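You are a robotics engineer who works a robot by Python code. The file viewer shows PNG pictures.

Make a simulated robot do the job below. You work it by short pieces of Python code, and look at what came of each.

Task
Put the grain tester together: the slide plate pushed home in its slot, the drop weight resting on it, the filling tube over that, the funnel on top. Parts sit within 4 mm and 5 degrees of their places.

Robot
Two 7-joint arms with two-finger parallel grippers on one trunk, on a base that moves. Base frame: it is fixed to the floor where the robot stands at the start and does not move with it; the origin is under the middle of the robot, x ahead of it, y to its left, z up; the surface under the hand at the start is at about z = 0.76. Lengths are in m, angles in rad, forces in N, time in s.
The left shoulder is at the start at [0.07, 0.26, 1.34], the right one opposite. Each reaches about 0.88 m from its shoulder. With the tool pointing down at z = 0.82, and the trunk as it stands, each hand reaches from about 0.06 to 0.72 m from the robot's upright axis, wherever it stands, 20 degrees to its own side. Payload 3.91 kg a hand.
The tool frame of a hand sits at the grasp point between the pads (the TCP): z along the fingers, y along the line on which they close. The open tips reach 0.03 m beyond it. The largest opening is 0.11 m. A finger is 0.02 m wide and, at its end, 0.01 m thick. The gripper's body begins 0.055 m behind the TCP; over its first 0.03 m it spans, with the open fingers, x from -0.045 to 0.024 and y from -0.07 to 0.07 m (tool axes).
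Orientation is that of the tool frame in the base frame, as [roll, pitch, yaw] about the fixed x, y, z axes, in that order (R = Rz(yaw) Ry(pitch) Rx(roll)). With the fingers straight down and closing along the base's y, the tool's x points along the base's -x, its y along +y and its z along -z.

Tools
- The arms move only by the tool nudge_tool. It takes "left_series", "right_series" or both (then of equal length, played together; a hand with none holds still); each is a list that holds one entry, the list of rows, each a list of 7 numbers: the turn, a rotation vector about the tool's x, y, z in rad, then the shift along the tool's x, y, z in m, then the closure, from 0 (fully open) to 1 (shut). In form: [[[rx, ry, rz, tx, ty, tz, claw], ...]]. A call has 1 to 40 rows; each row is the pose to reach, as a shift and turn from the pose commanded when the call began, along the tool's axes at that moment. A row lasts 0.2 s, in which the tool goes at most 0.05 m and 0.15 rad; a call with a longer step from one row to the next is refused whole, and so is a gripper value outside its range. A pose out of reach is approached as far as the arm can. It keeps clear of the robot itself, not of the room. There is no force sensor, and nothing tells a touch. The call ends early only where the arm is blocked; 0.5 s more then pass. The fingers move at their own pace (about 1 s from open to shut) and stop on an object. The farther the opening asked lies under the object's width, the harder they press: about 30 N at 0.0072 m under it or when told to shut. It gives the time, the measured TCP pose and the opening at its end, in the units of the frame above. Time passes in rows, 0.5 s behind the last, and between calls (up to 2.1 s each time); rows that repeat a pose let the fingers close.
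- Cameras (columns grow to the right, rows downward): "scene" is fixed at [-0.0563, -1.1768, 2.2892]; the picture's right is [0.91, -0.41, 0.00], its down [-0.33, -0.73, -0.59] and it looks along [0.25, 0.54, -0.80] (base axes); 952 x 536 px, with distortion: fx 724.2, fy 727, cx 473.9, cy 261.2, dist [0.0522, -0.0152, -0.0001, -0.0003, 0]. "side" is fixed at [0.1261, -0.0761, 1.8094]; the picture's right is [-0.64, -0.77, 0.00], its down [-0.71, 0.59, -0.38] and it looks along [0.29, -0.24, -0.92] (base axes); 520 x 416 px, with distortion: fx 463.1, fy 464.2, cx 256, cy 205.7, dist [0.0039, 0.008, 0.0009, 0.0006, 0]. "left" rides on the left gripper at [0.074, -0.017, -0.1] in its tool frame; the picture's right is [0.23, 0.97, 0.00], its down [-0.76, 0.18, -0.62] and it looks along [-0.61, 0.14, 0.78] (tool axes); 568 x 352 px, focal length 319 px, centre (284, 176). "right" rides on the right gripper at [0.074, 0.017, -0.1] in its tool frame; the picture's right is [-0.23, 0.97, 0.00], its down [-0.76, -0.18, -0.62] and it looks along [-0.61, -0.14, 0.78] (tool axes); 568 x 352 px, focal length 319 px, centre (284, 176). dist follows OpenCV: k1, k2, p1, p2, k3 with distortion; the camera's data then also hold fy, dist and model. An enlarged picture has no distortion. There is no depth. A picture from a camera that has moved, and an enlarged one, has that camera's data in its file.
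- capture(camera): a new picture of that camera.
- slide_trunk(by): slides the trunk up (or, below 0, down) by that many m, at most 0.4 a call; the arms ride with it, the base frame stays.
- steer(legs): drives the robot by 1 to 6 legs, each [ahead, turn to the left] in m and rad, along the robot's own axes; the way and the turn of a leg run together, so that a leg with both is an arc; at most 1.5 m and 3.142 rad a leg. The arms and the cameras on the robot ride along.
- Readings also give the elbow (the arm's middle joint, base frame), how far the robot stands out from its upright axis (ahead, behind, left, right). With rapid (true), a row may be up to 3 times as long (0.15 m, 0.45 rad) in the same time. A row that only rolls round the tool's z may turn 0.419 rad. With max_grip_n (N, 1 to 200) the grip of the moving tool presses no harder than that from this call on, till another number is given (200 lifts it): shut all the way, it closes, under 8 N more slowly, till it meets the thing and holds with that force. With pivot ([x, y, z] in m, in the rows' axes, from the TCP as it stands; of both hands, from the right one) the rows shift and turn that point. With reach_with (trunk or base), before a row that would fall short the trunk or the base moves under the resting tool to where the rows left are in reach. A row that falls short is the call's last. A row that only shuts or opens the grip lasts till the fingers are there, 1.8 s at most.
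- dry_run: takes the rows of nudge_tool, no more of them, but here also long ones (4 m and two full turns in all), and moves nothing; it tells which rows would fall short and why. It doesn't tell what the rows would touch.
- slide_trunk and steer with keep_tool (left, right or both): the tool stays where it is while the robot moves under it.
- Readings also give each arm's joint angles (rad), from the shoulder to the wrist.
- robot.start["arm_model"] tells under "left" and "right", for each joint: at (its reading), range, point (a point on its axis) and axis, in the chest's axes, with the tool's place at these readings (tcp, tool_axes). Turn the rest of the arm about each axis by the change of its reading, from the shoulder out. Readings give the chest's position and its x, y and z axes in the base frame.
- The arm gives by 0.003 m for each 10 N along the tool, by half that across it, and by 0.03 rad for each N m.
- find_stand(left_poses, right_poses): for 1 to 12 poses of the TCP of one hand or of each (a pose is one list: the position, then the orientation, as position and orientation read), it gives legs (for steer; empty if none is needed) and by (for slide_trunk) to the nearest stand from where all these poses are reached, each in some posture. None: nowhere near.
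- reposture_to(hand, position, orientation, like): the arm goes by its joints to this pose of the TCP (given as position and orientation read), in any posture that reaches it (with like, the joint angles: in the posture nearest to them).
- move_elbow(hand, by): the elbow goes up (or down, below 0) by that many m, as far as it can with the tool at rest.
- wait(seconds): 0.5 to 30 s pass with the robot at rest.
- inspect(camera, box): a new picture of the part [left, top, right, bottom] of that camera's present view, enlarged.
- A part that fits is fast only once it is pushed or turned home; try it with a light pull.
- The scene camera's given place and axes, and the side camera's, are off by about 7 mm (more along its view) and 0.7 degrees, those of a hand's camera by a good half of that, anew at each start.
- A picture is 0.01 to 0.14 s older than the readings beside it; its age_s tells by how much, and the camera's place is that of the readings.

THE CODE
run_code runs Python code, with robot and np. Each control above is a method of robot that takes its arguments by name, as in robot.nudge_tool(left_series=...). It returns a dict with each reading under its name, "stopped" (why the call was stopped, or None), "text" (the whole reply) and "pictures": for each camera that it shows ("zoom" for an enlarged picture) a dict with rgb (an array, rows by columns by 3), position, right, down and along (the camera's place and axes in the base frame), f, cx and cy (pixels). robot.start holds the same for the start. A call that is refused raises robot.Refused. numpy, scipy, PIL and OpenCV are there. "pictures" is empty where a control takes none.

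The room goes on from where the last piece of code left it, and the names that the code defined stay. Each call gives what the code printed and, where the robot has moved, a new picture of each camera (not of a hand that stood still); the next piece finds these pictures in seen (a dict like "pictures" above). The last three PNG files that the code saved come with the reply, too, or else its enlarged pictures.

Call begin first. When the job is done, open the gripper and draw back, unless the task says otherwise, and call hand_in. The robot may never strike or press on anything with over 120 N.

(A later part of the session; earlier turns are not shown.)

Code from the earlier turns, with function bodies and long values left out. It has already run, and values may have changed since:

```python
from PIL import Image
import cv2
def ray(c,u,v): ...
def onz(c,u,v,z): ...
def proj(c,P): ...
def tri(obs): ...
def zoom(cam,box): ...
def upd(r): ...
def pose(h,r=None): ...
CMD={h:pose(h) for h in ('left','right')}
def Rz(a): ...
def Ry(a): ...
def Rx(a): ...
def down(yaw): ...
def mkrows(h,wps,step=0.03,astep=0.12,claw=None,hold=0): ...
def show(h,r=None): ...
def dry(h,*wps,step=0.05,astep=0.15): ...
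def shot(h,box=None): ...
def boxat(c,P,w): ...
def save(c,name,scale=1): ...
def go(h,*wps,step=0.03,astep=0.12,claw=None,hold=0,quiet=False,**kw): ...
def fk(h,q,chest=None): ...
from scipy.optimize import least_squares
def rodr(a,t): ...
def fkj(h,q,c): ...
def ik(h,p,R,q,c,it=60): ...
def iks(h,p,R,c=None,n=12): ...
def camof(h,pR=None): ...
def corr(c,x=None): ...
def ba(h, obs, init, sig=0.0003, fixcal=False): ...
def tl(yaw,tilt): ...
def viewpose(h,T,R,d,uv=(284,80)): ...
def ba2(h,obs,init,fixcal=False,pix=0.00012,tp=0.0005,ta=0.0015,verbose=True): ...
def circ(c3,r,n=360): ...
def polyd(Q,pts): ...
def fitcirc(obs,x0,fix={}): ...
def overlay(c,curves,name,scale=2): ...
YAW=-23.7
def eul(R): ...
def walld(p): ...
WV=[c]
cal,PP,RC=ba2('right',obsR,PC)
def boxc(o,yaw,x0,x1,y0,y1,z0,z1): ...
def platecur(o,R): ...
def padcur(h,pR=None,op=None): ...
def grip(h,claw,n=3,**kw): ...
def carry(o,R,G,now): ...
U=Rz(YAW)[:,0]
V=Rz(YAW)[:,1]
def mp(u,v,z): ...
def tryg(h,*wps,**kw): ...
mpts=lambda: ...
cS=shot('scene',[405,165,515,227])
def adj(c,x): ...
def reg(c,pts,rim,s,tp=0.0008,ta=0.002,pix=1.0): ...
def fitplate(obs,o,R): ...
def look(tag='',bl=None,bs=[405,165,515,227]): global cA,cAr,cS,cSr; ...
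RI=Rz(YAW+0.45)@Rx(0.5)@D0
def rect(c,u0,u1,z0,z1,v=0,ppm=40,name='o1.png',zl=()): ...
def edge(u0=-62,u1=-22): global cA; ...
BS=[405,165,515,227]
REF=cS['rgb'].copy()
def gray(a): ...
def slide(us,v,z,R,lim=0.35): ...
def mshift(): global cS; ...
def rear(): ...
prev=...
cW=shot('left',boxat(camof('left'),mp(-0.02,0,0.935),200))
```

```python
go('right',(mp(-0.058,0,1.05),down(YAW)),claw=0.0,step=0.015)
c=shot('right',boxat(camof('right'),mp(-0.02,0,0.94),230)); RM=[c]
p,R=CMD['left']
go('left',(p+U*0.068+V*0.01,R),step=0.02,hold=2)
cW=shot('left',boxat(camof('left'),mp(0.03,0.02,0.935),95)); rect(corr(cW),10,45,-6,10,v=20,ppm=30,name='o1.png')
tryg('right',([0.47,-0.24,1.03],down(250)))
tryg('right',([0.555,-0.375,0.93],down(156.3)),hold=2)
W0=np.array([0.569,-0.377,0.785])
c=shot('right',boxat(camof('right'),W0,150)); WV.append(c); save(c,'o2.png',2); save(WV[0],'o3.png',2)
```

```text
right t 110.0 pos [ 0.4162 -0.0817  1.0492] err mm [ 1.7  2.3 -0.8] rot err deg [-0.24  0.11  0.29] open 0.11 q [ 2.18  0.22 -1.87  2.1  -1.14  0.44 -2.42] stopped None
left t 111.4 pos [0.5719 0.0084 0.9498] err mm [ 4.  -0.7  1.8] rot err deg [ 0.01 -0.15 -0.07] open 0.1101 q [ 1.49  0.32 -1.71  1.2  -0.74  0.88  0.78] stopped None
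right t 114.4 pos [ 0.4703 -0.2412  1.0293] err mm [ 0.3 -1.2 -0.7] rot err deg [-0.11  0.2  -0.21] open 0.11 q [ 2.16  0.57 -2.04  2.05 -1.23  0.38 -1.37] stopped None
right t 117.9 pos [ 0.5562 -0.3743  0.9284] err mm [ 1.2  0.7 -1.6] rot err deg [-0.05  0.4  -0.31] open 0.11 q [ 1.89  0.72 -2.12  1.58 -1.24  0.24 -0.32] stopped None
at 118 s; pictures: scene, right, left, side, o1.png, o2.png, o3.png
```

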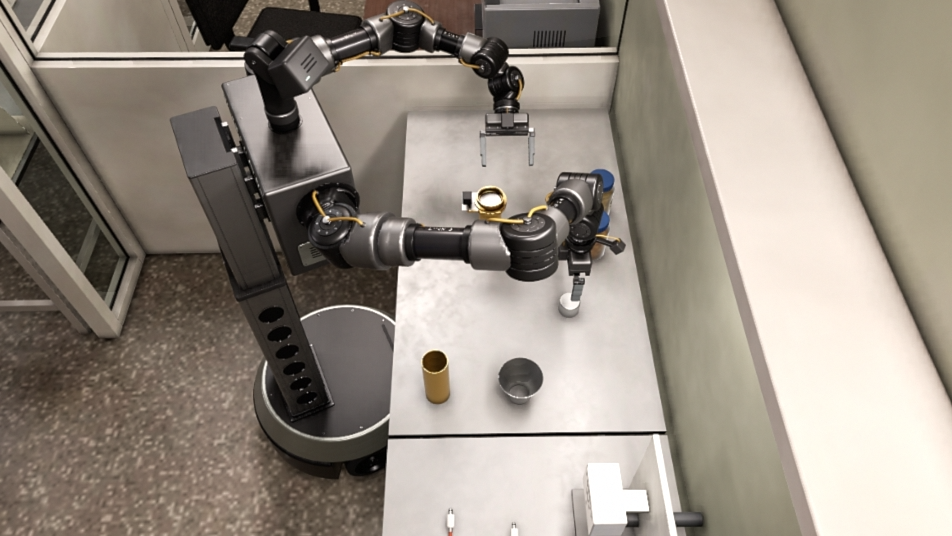

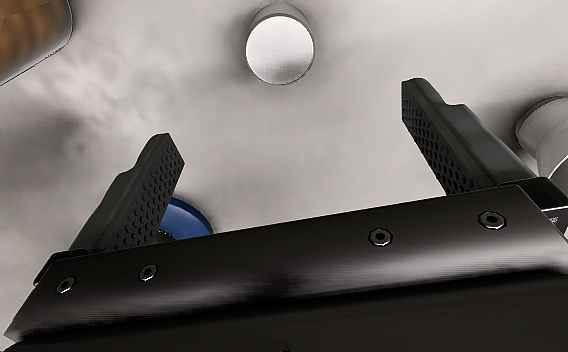

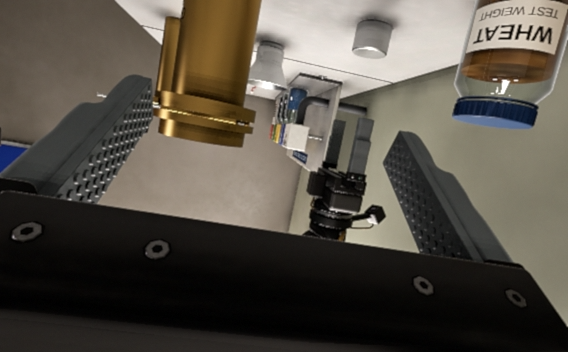

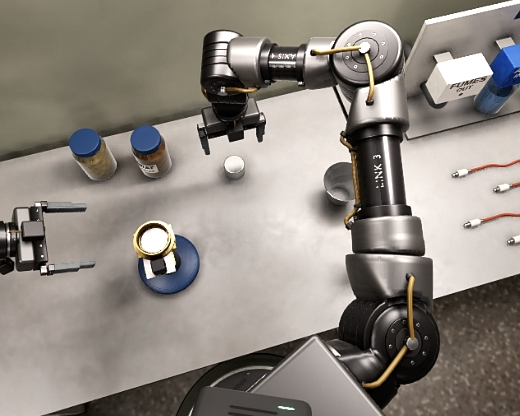

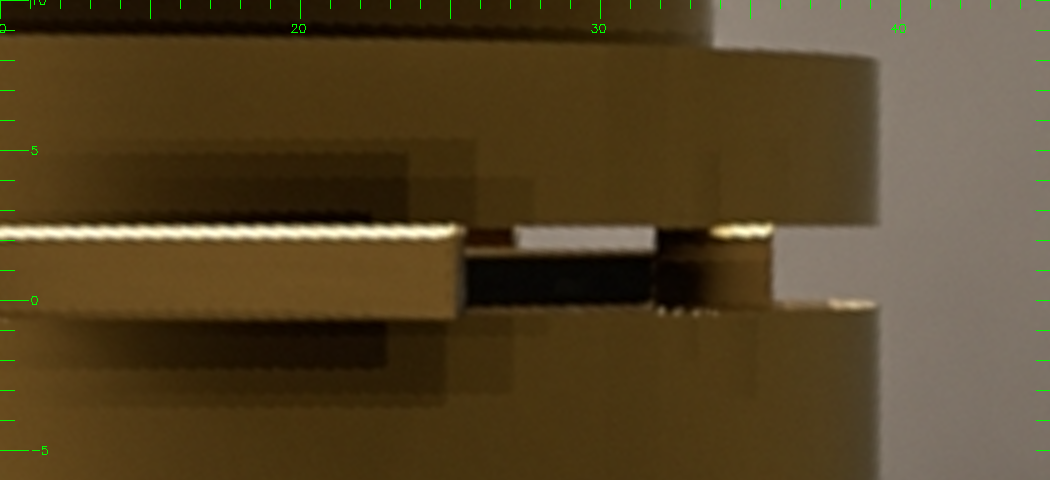

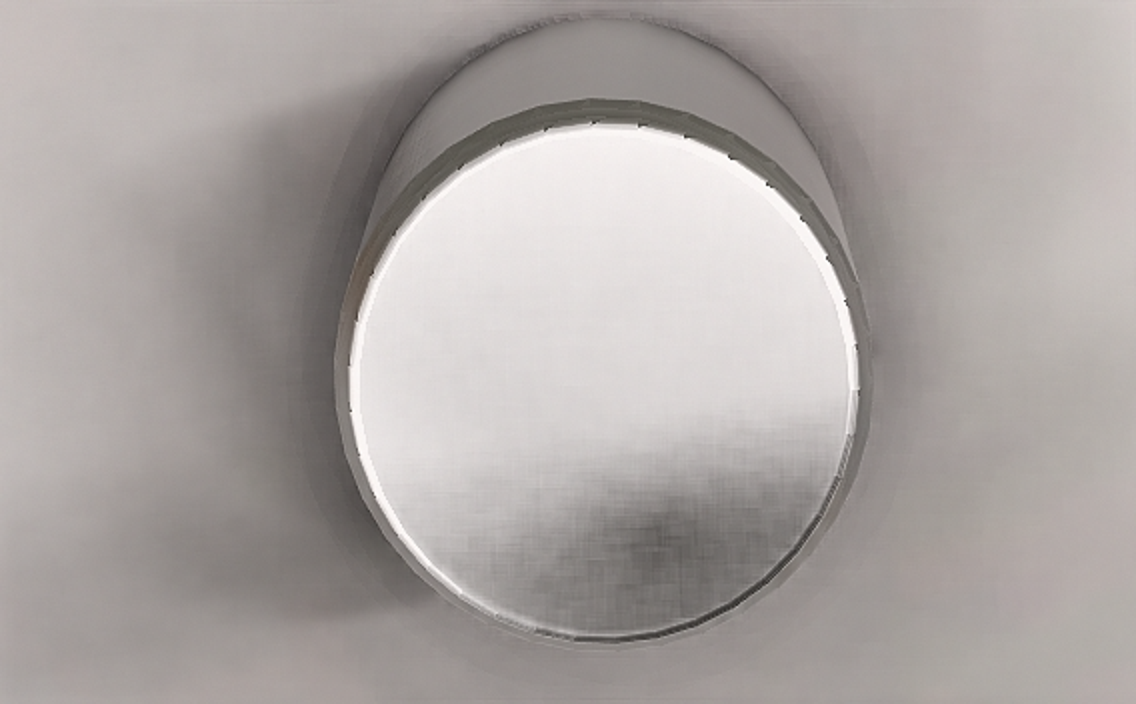

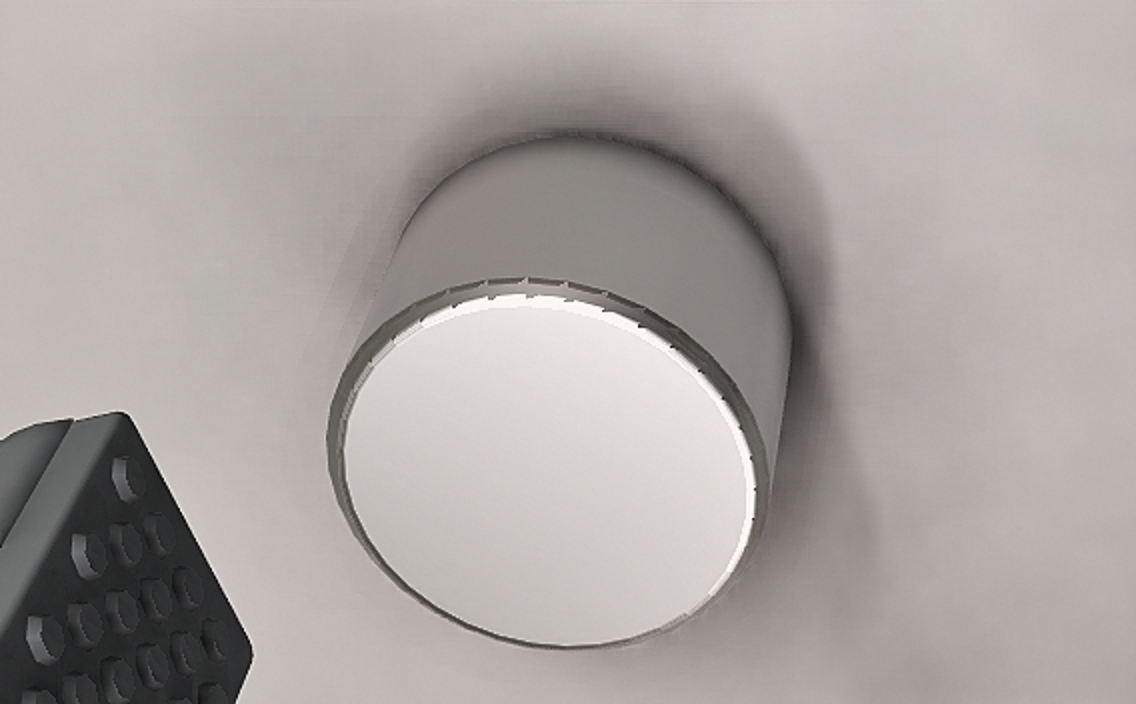

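```python
wc=fitcirc([(corr(WV[1]),[(335,385),(873,375),(605,99),(600,651)],2),(corr(WV[0]),[(327,440),(527,278),(768,490),(570,651)],2),(RC[1],[(842,570),(981,570),(912,512),(910,633)],2)],[0.569,-0.377,0.79,0.024])
cur=[circ(wc[:3],wc[3]),circ([wc[0],wc[1],0.7615],wc[3])]
cL=shot('left',boxat(camof('left'),W0,100))
overlay(corr(WV[1]),cur,'o1.png',1.5);overlay(corr(WV[0]),cur,'o2.png',1.5);overlay(corr(cL),cur,'o3.png',1.5)
```

```text
circle [ 0.5597 -0.3749  0.7973  0.0256] dia mm 51.2 rms mm 0.76
at 118 s; pictures: o1.png, o2.png, o3.png
```

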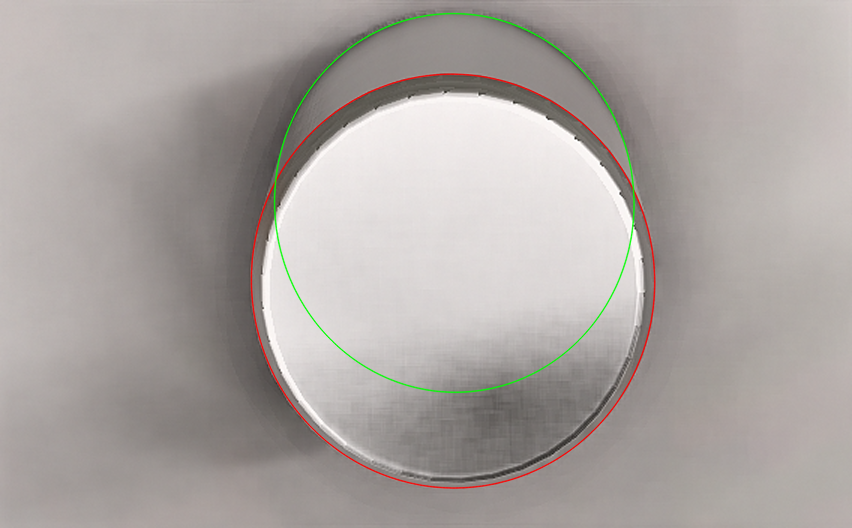

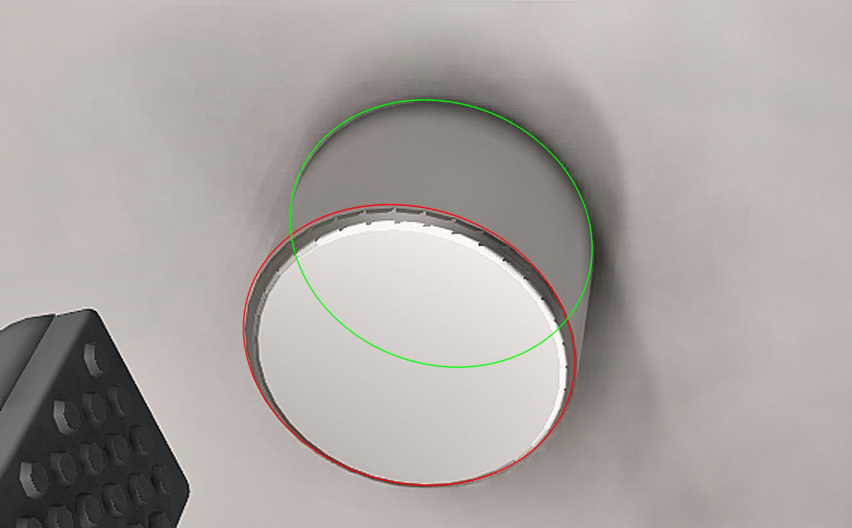

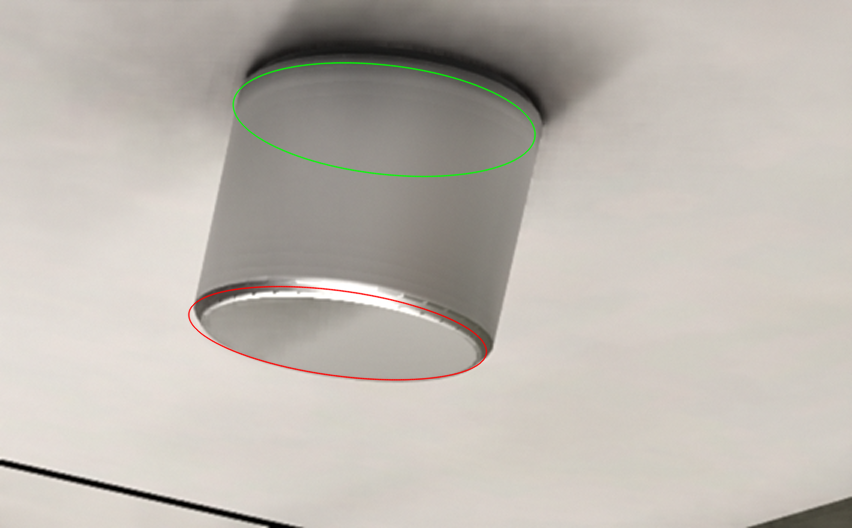

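```python
WY=156.3
tryg('right',([0.560,-0.375,0.84],down(WY)),step=0.015,claw=0.3,hold=2)
c=shot('right',[150,10,420,200]); cc=corr(c)
overlay(cc,[circ(wc[:3],wc[3])]+padcur('right'),'o1.png')
cL=shot('left',boxat(camof('left'),[0.56,-0.375,0.80],120)); save(cL,'o2.png',1.5)
```

```text
right t 119.8 pos [ 0.5598 -0.3756  0.8393] err mm [-0.2 -0.6 -0.7] rot err deg [-0.05  0.4  -0.31] open 0.077 q [ 1.7   0.7  -2.13  1.48 -1.11  0.14 -0.36] stopped None
at 120 s; pictures: scene, right, side, o1.png, o2.png
```

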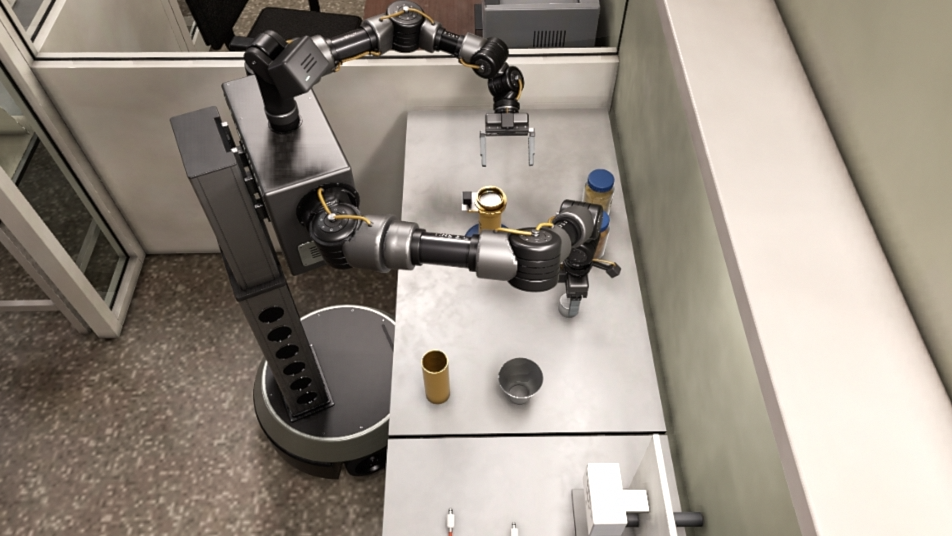

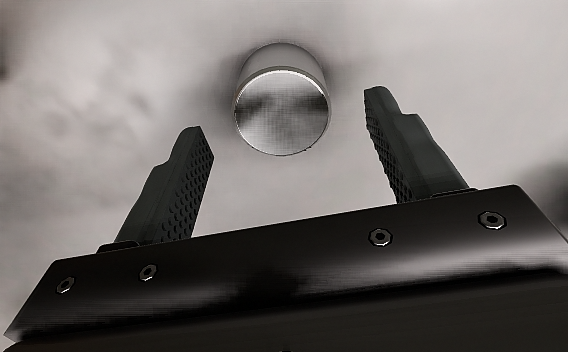

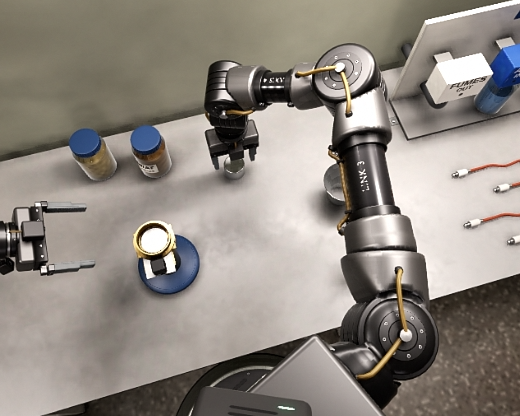

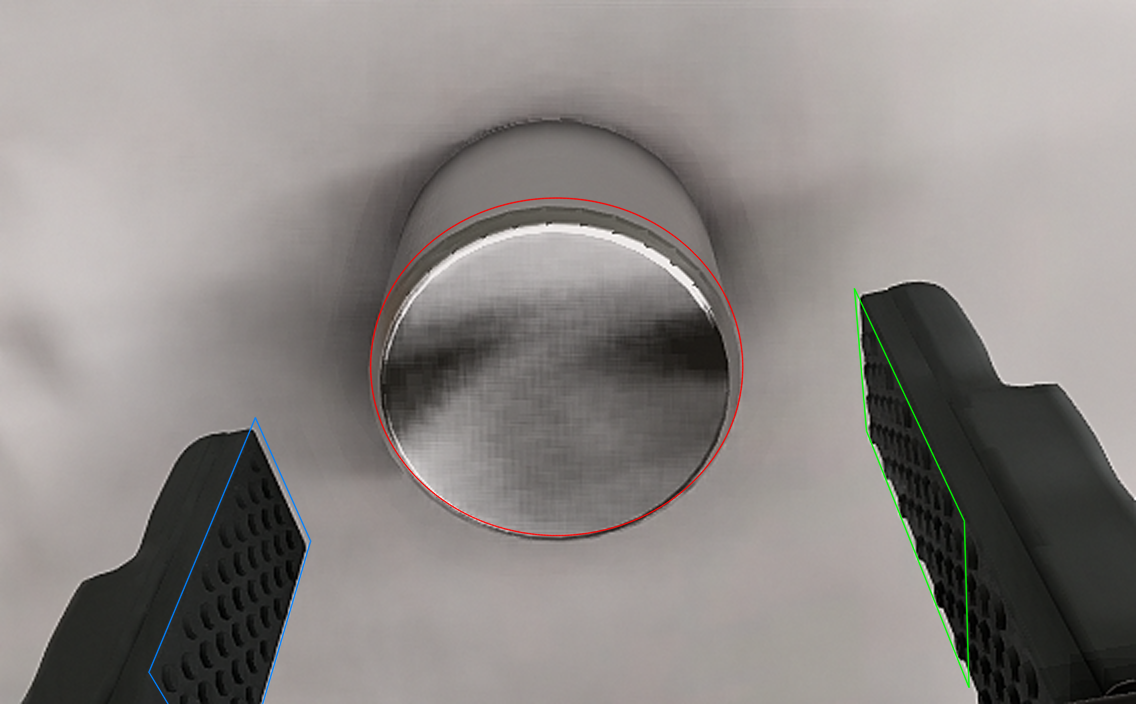

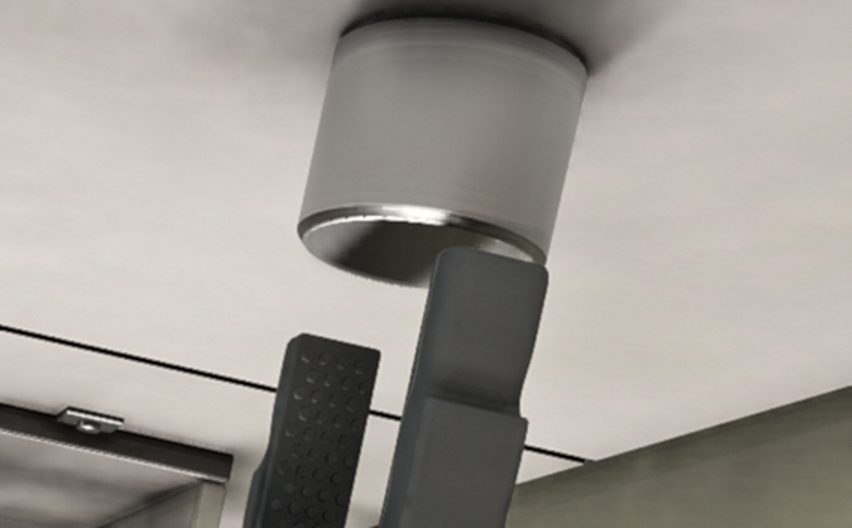

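```python
go('right',([0.5598,-0.375,0.8138],down(WY)),step=0.008,hold=2)
grip('right',0.48,2)
grip('right',1.0,3,max_grip_n=40)
G1=pose('right')
cg=shot('right',[150,40,420,230]); save(cg,'o1.png',1.5)
go('right',([0.5598,-0.375,0.85],down(WY)),step=0.008,hold=2)
cg2=shot('right',[150,40,420,230]); save(cg2,'o2.png',1.5)
cL=shot('left',boxat(camof('left'),[0.56,-0.375,0.81],120)); save(cL,'o3.png',1.5)
```

```text
right t 121.1 pos [ 0.5606 -0.3748  0.8121] err mm [ 0.8  0.2 -1.7] rot err deg [-0.1   0.42 -0.31] open 0.077 q [ 1.65  0.69 -2.14  1.45 -1.07  0.12 -0.37] stopped None
right t 122.1 pos [ 0.5607 -0.3747  0.8119] err mm [ 0.9  0.3 -1.9] rot err deg [-0.05  0.4  -0.31] open 0.057 q [ 1.65  0.69 -2.14  1.45 -1.07  0.12 -0.37] stopped None
right t 123.1 pos [ 0.5603 -0.3745  0.8122] err mm [ 0.5  0.5 -1.6] rot err deg [-0.1   0.42 -0.31] open 0.0504 q [ 1.65  0.69 -2.14  1.45 -1.07  0.12 -0.37] stopped None
right t 124.9 pos [ 0.5587 -0.3762  0.8509] err mm [-1.1 -1.2  0.9] rot err deg [-0.1   0.42 -0.31] open 0.0504 q [ 1.73  0.7  -2.14  1.5  -1.12  0.15 -0.35] stopped None
at 125 s; pictures: scene, right, side, o1.png, o2.png, o3.png
```

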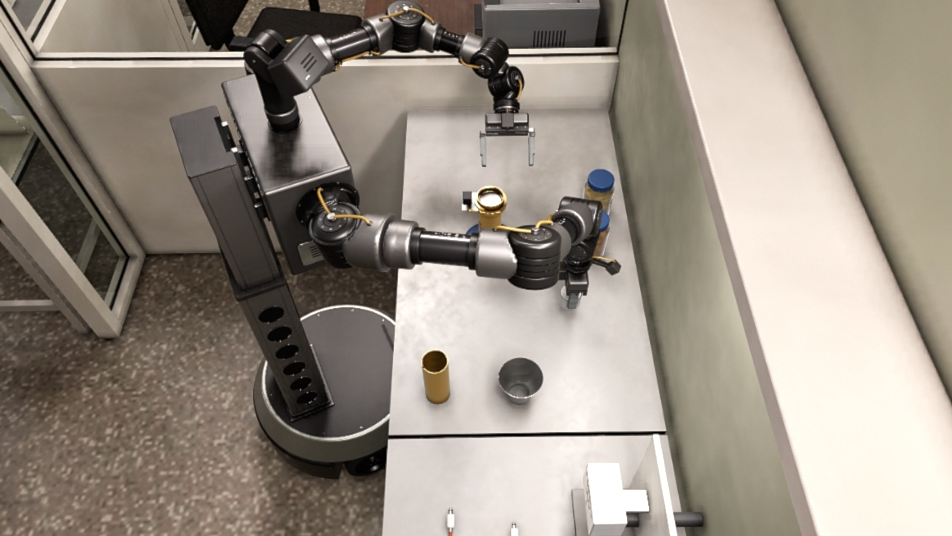

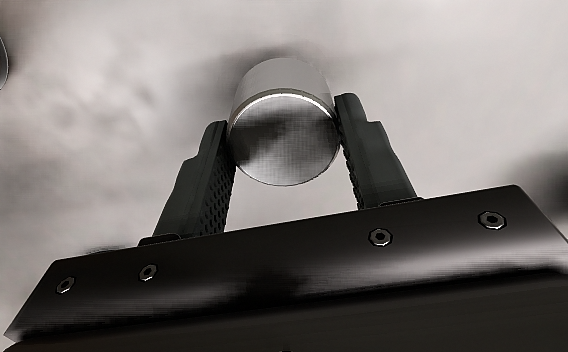

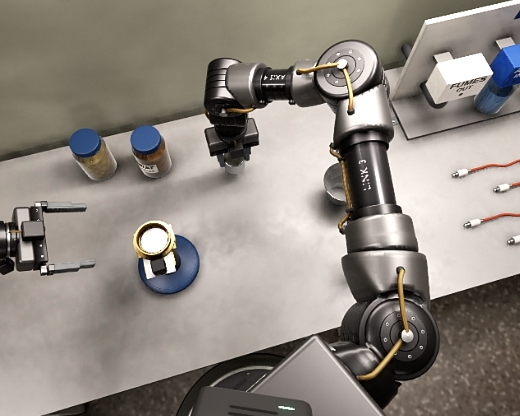

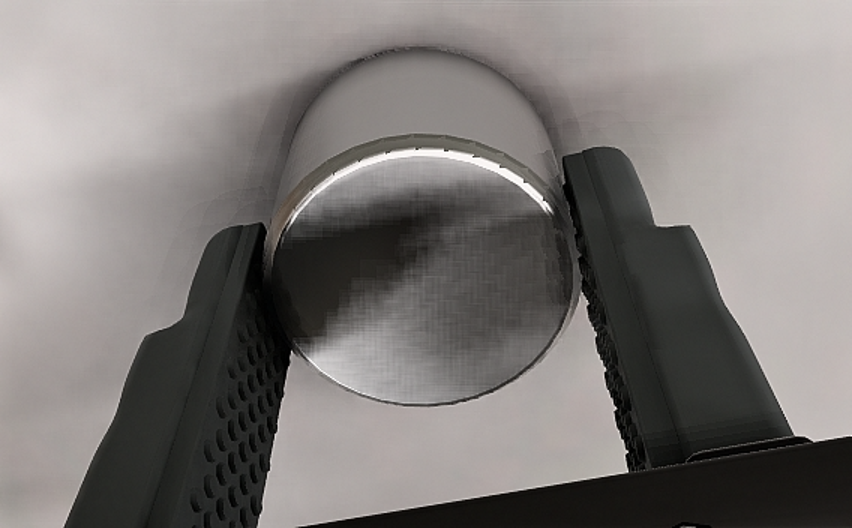

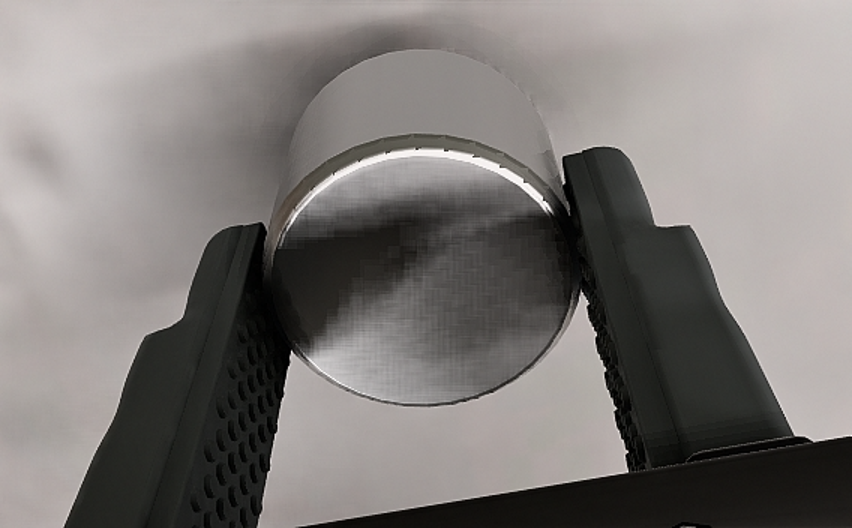

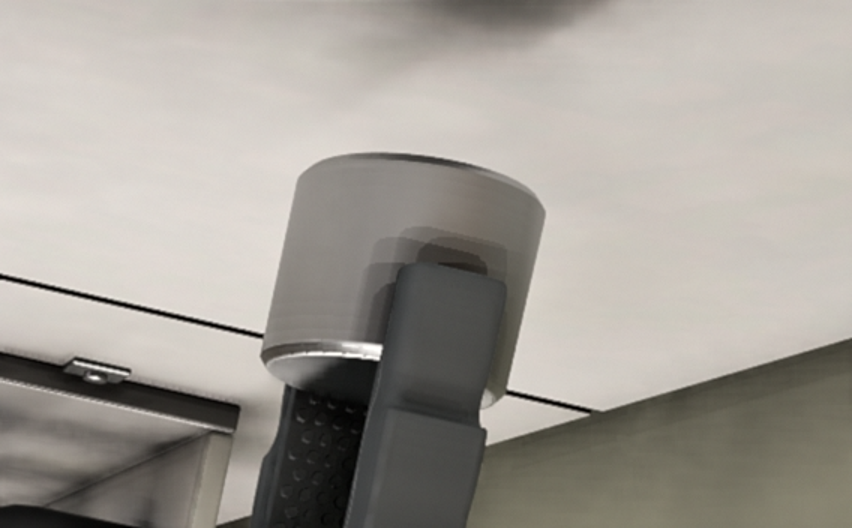

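```python
p,R=CMD['left']
go('left',(p-U*0.03+np.array([0,0,0.018]),R),step=0.02)
tryg('right',([0.555,-0.37,0.95],None),([0.51,-0.25,1.04],None),(mp(0,0,1.04),down(WY)),step=0.02)
go('right',(mp(0,0,1.011),down(WY)),step=0.008,hold=2)
def views(z,wl=130,br=[150,10,420,200]):
    global cL,cR
    cL=shot('left',boxat(camof('left'),mp(0,0,z),wl)); cR=shot('right',br)
views(0.96)
rect(corr(cL),-50,50,-5,60,ppm=12,name='o1.png'); save(cR,'o2.png',2)
print(mshift()); save(cS,'o3.png')
```

```text
left t 125.7 pos [0.5436 0.0214 0.9674] err mm [3.2 0.3 1.4] rot err deg [ 0.11 -0.35  0.35] open 0.1101 q [ 1.49  0.42 -1.64  1.39 -0.76  0.78  0.83] stopped None
right t 130.7 pos [ 0.4683 -0.1082  1.0381] err mm [ 0.7 -0.9 -1.9] rot err deg [-0.1   0.42 -0.31] open 0.0504 q [ 2.1   0.26 -1.9   1.93 -1.22  0.42  0.5 ] stopped None
right t 132.0 pos [ 0.4688 -0.1065  1.0108] err mm [ 1.2  0.8 -0.2] rot err deg [-0.1   0.42 -0.31] open 0.0504 q [ 2.05  0.26 -1.92  1.94 -1.2   0.36  0.51] stopped None
(array([0.002 , 0.0136]), np.float32(0.99722826))
at 132 s; pictures: scene, right, left, side, o1.png, o2.png, o3.png
```

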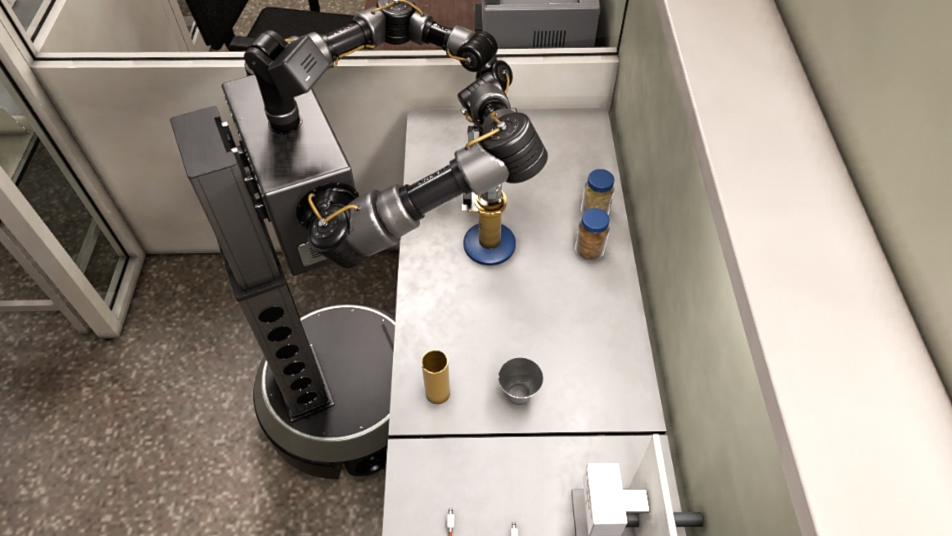

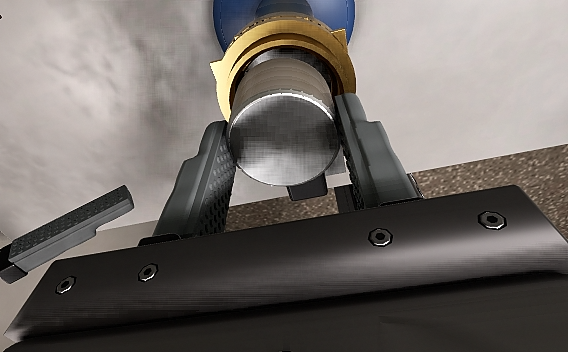

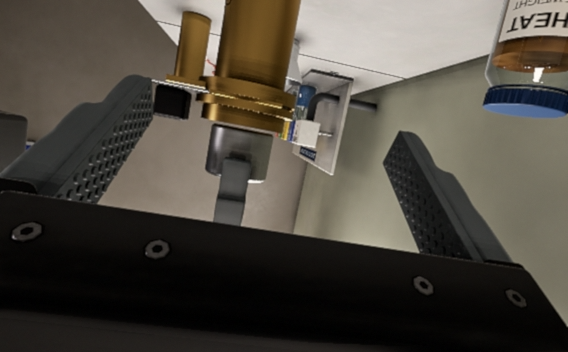

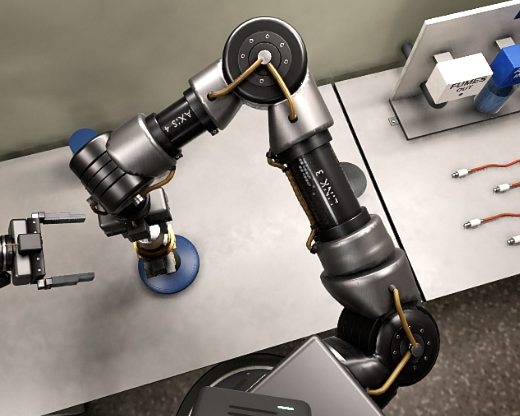

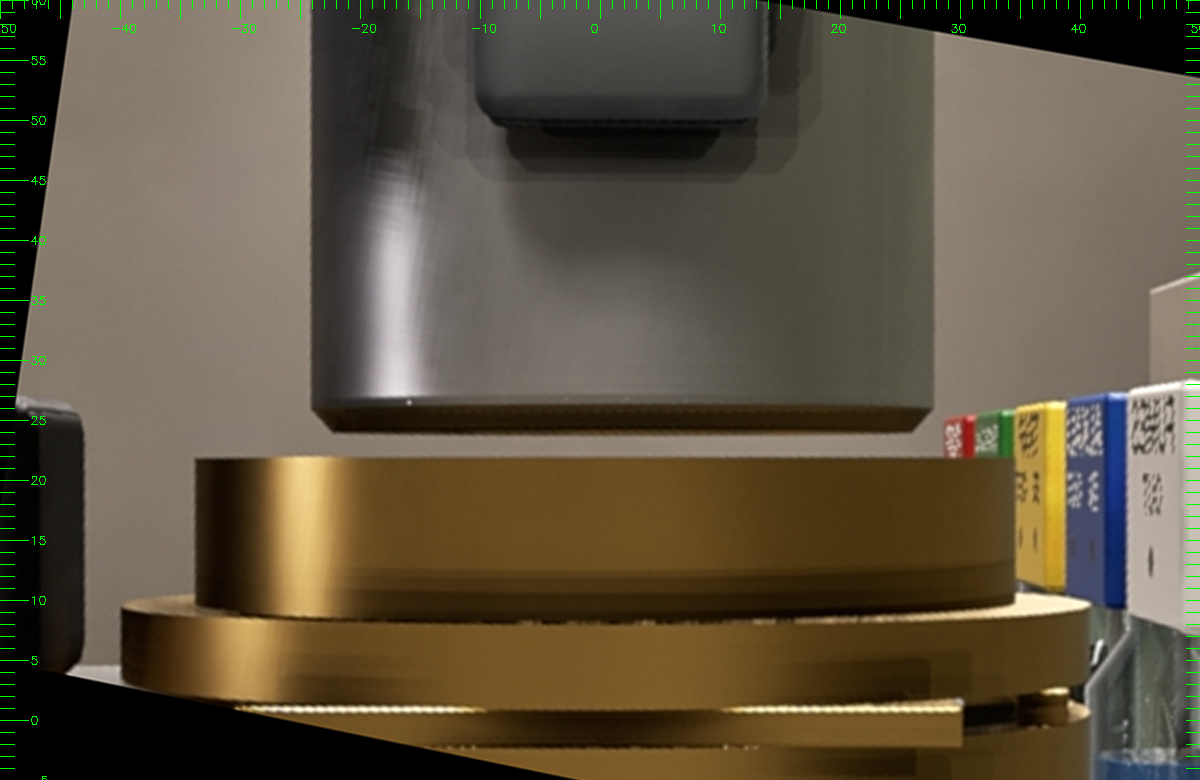

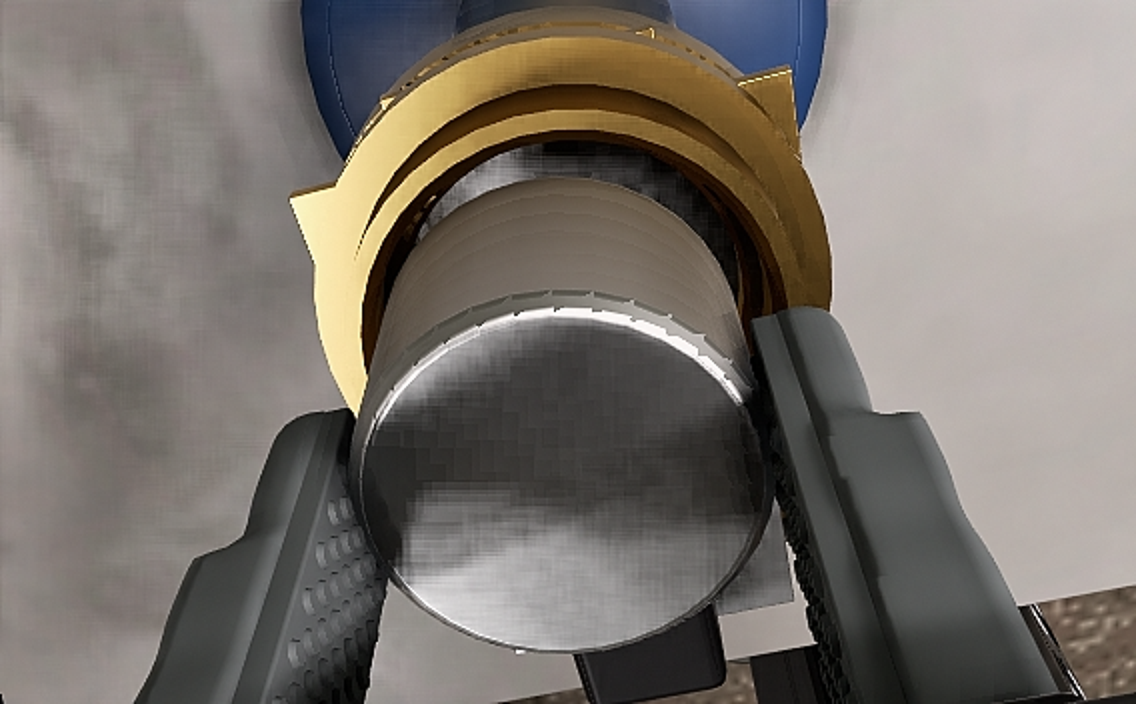

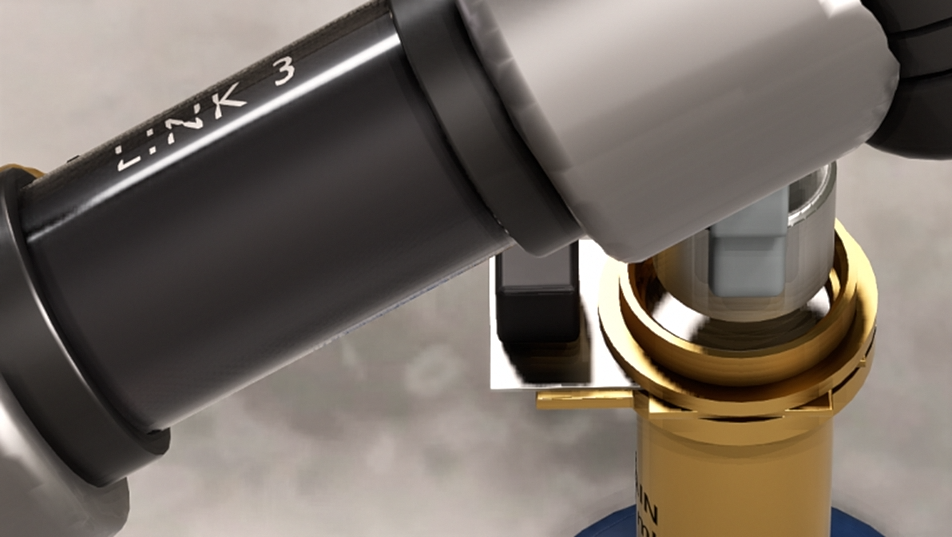

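```python
def edgefit(c,curves_fn,x0,search=3,iters=3,prior=None,minw=4):
    # curves_fn(x)-> list of Nx3 arcs ; snaps to the strongest gradient along the normal
    g=cv2.GaussianBlur(np.ascontiguousarray(c['rgb']).astype(np.float32),(0,0),0.7); x=np.array(x0,float)
    from scipy.ndimage import map_coordinates
    for it in range(iters):
        Q=[proj(c,P) for P in curves_fn(x)]
        N=np.concatenate([np.gradient(q,axis=0)[:,::-1]*[1,-1] for q in Q]); N/=np.linalg.norm(N,axis=1)[:,None]; Q=np.concatenate(Q)
        t=np.arange(-search,search+.01,0.25); S=Q[:,None]+N[:,None]*t[None,:,None]-0.5
        v=np.stack([map_coordinates(g[...,k],[S[...,1],S[...,0]],order=1,mode='nearest') for k in range(3)],-1)
        d=np.linalg.norm(np.gradient(v,0.25,axis=1),axis=2); i=d.argmax(1); w=(d.max(1)>minw)&(i>0)&(i<len(t)-1)
        T=Q+N*t[i][:,None]
        def f(y):
            r=((np.concatenate([proj(c,P) for P in curves_fn(y)])-T)*N).sum(1)[w]
            return r if prior is None else np.r_[r,(y-x0)/prior]
        s=least_squares(f,x,x_scale=1e-3,loss='soft_l1',f_scale=0.4); x=s.x
    print('edgefit',np.round(x*1e3,2),'n',w.sum(),'/',len(w),'med px %.2f'%np.median(np.abs(s.fun))); return x
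def arc(u,v,z,r,a0,a1,n=60):
    a=np.radians(np.linspace(a0,a1,n)); return mp(u,v,z)+r*(np.cos(a)[:,None]*U+np.sin(a)[:,None]*V)
cRr,_=reg(corr(cR),dict(FL=(290,199),FR=(790,68)),[(570,110)],2)
xr=edgefit(cRr,lambda x:[arc(x[0],x[1],0.9543,0.0314,-70,85),arc(x[0],x[1],0.9543,0.0341,-45,50)],[0,0])
xw=edgefit(cRr,lambda x:[arc(x[0],x[1],0.9584,0.0257,-55,60)],[0.0015,0])
xt=edgefit(cRr,lambda x:[arc(x[0],x[1],0.9944,0.0257,-60,70)],[0.0015,0])
overlay(cRr,[arc(*xr,0.9543,0.0314,0,360),arc(*xr,0.9543,0.0341,0,360),arc(*xw,0.9584,0.0257,0,360),arc(*xt,0.9944,0.0257,0,360)],'o1.png')
```

```text
reg [ 2.2375  0.9302 -0.9018] [ 0.0506 -0.0774 -0.2279] rms 1.5164856441702477
edgefit [-0.1  0. ] n 119 / 120 med px 0.26
edgefit [1.69 0.39] n 40 / 60 med px 1.13
edgefit [ 1.25 -0.24] n 37 / 60 med px 1.21
at 132 s; pictures: o1.png
```

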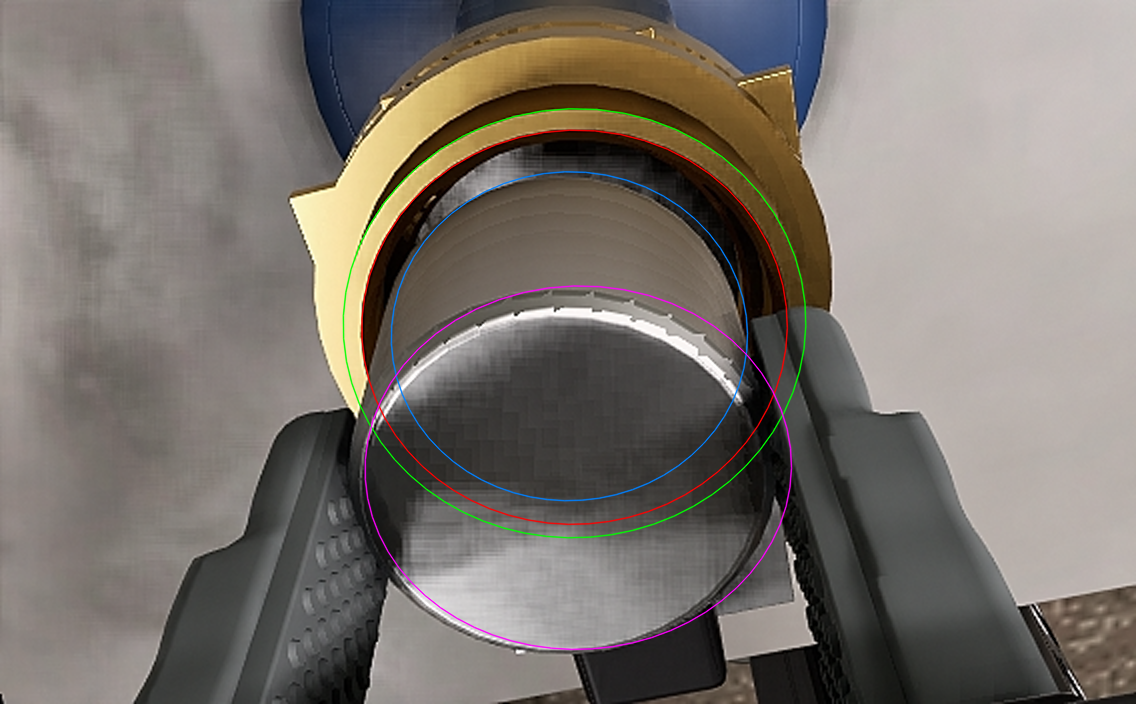

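```python
xw=edgefit(cRr,lambda x:[arc(x[0],x[1],0.9584,0.0257,-55,60)],[0.0008,0.0012])
xt=edgefit(cRr,lambda x:[arc(x[0],x[1],0.9944,0.0257,-60,70),arc(x[0],x[1],0.9944,0.0257,130,220)],[0.0008,0.0014],search=2)
overlay(cRr,[arc(*xr,0.9543,0.0314,0,360),arc(*xr,0.9543,0.0341,0,360),arc(*xw,0.9584,0.0257,0,360),arc(*xt,0.9944,0.0257,0,360)],'o1.png')
```

```text
edgefit [1.4  1.68] n 59 / 60 med px 0.24
edgefit [1.29 1.36] n 94 / 120 med px 0.53
at 132 s; pictures: o1.png
```

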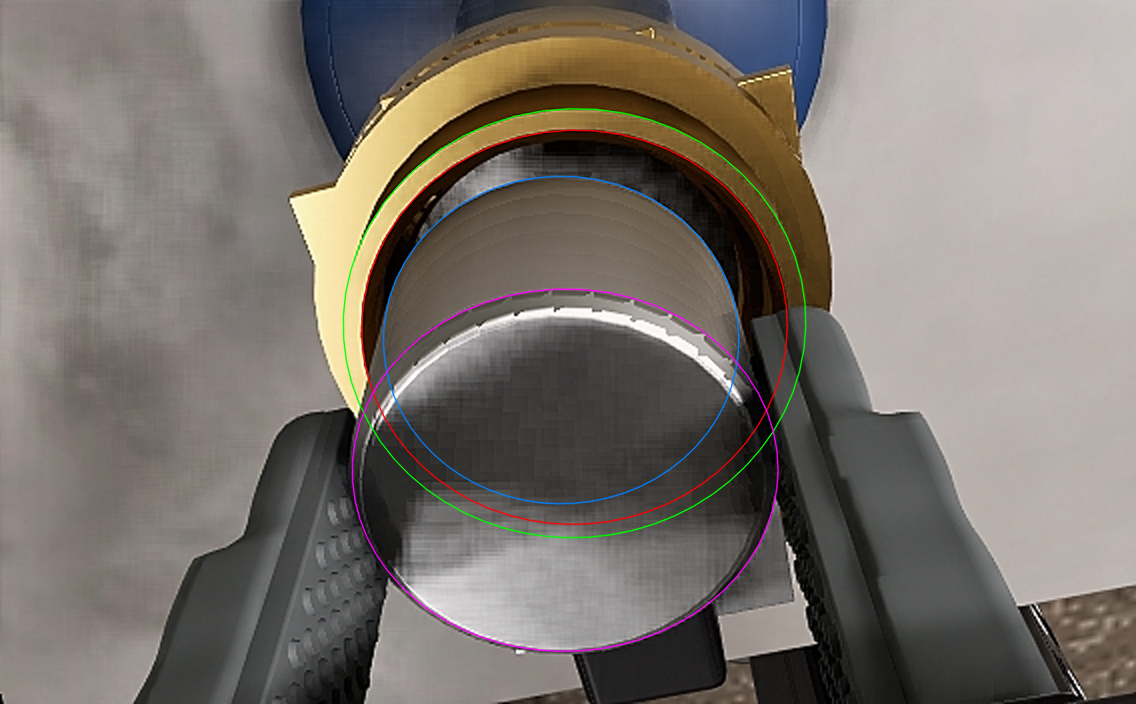

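```python
go('right',(mp(-0.0014,-0.0016,1.011),down(WY)),(mp(-0.0014,-0.0016,1.000),down(WY)),step=0.003,hold=2)
def rimoff(dz,x0=(0.0014,0.0016)):
    d=dict(cRr); d['rgb']=cR['rgb']
    x=edgefit(d,lambda x:[arc(x[0],x[1],0.9543+dz,0.0314,-60,70),arc(x[0],x[1],0.9543+dz,0.0341,-45,50)],x0)
    overlay(d,[arc(*x,0.9543+dz,0.0314,0,360),arc(*x,0.9543+dz,0.0341,0,360),arc(*xw,0.9584,0.0257,0,360)],'o2.png')
    print('weight - rim',(xw-x)*1e3)
views(0.96); rimoff(0.011)
rect(corr(cL),-50,50,-5,60,ppm=12,name='o1.png'); print(mshift())
```

```text
right t 133.5 pos [ 0.4674 -0.1081  0.9993] err mm [ 1.7  0.1 -0.7] rot err deg [-0.1   0.42 -0.31] open 0.0504 q [ 2.02  0.26 -1.92  1.95 -1.2   0.33  0.52] stopped None
edgefit [1.75 1.29] n 119 / 120 med px 0.27
weight - rim [-0.3519  0.3847]
(array([-0.0012,  0.0113]), np.float32(0.9965234))
at 134 s; pictures: scene, right, side, o2.png, o1.png
```

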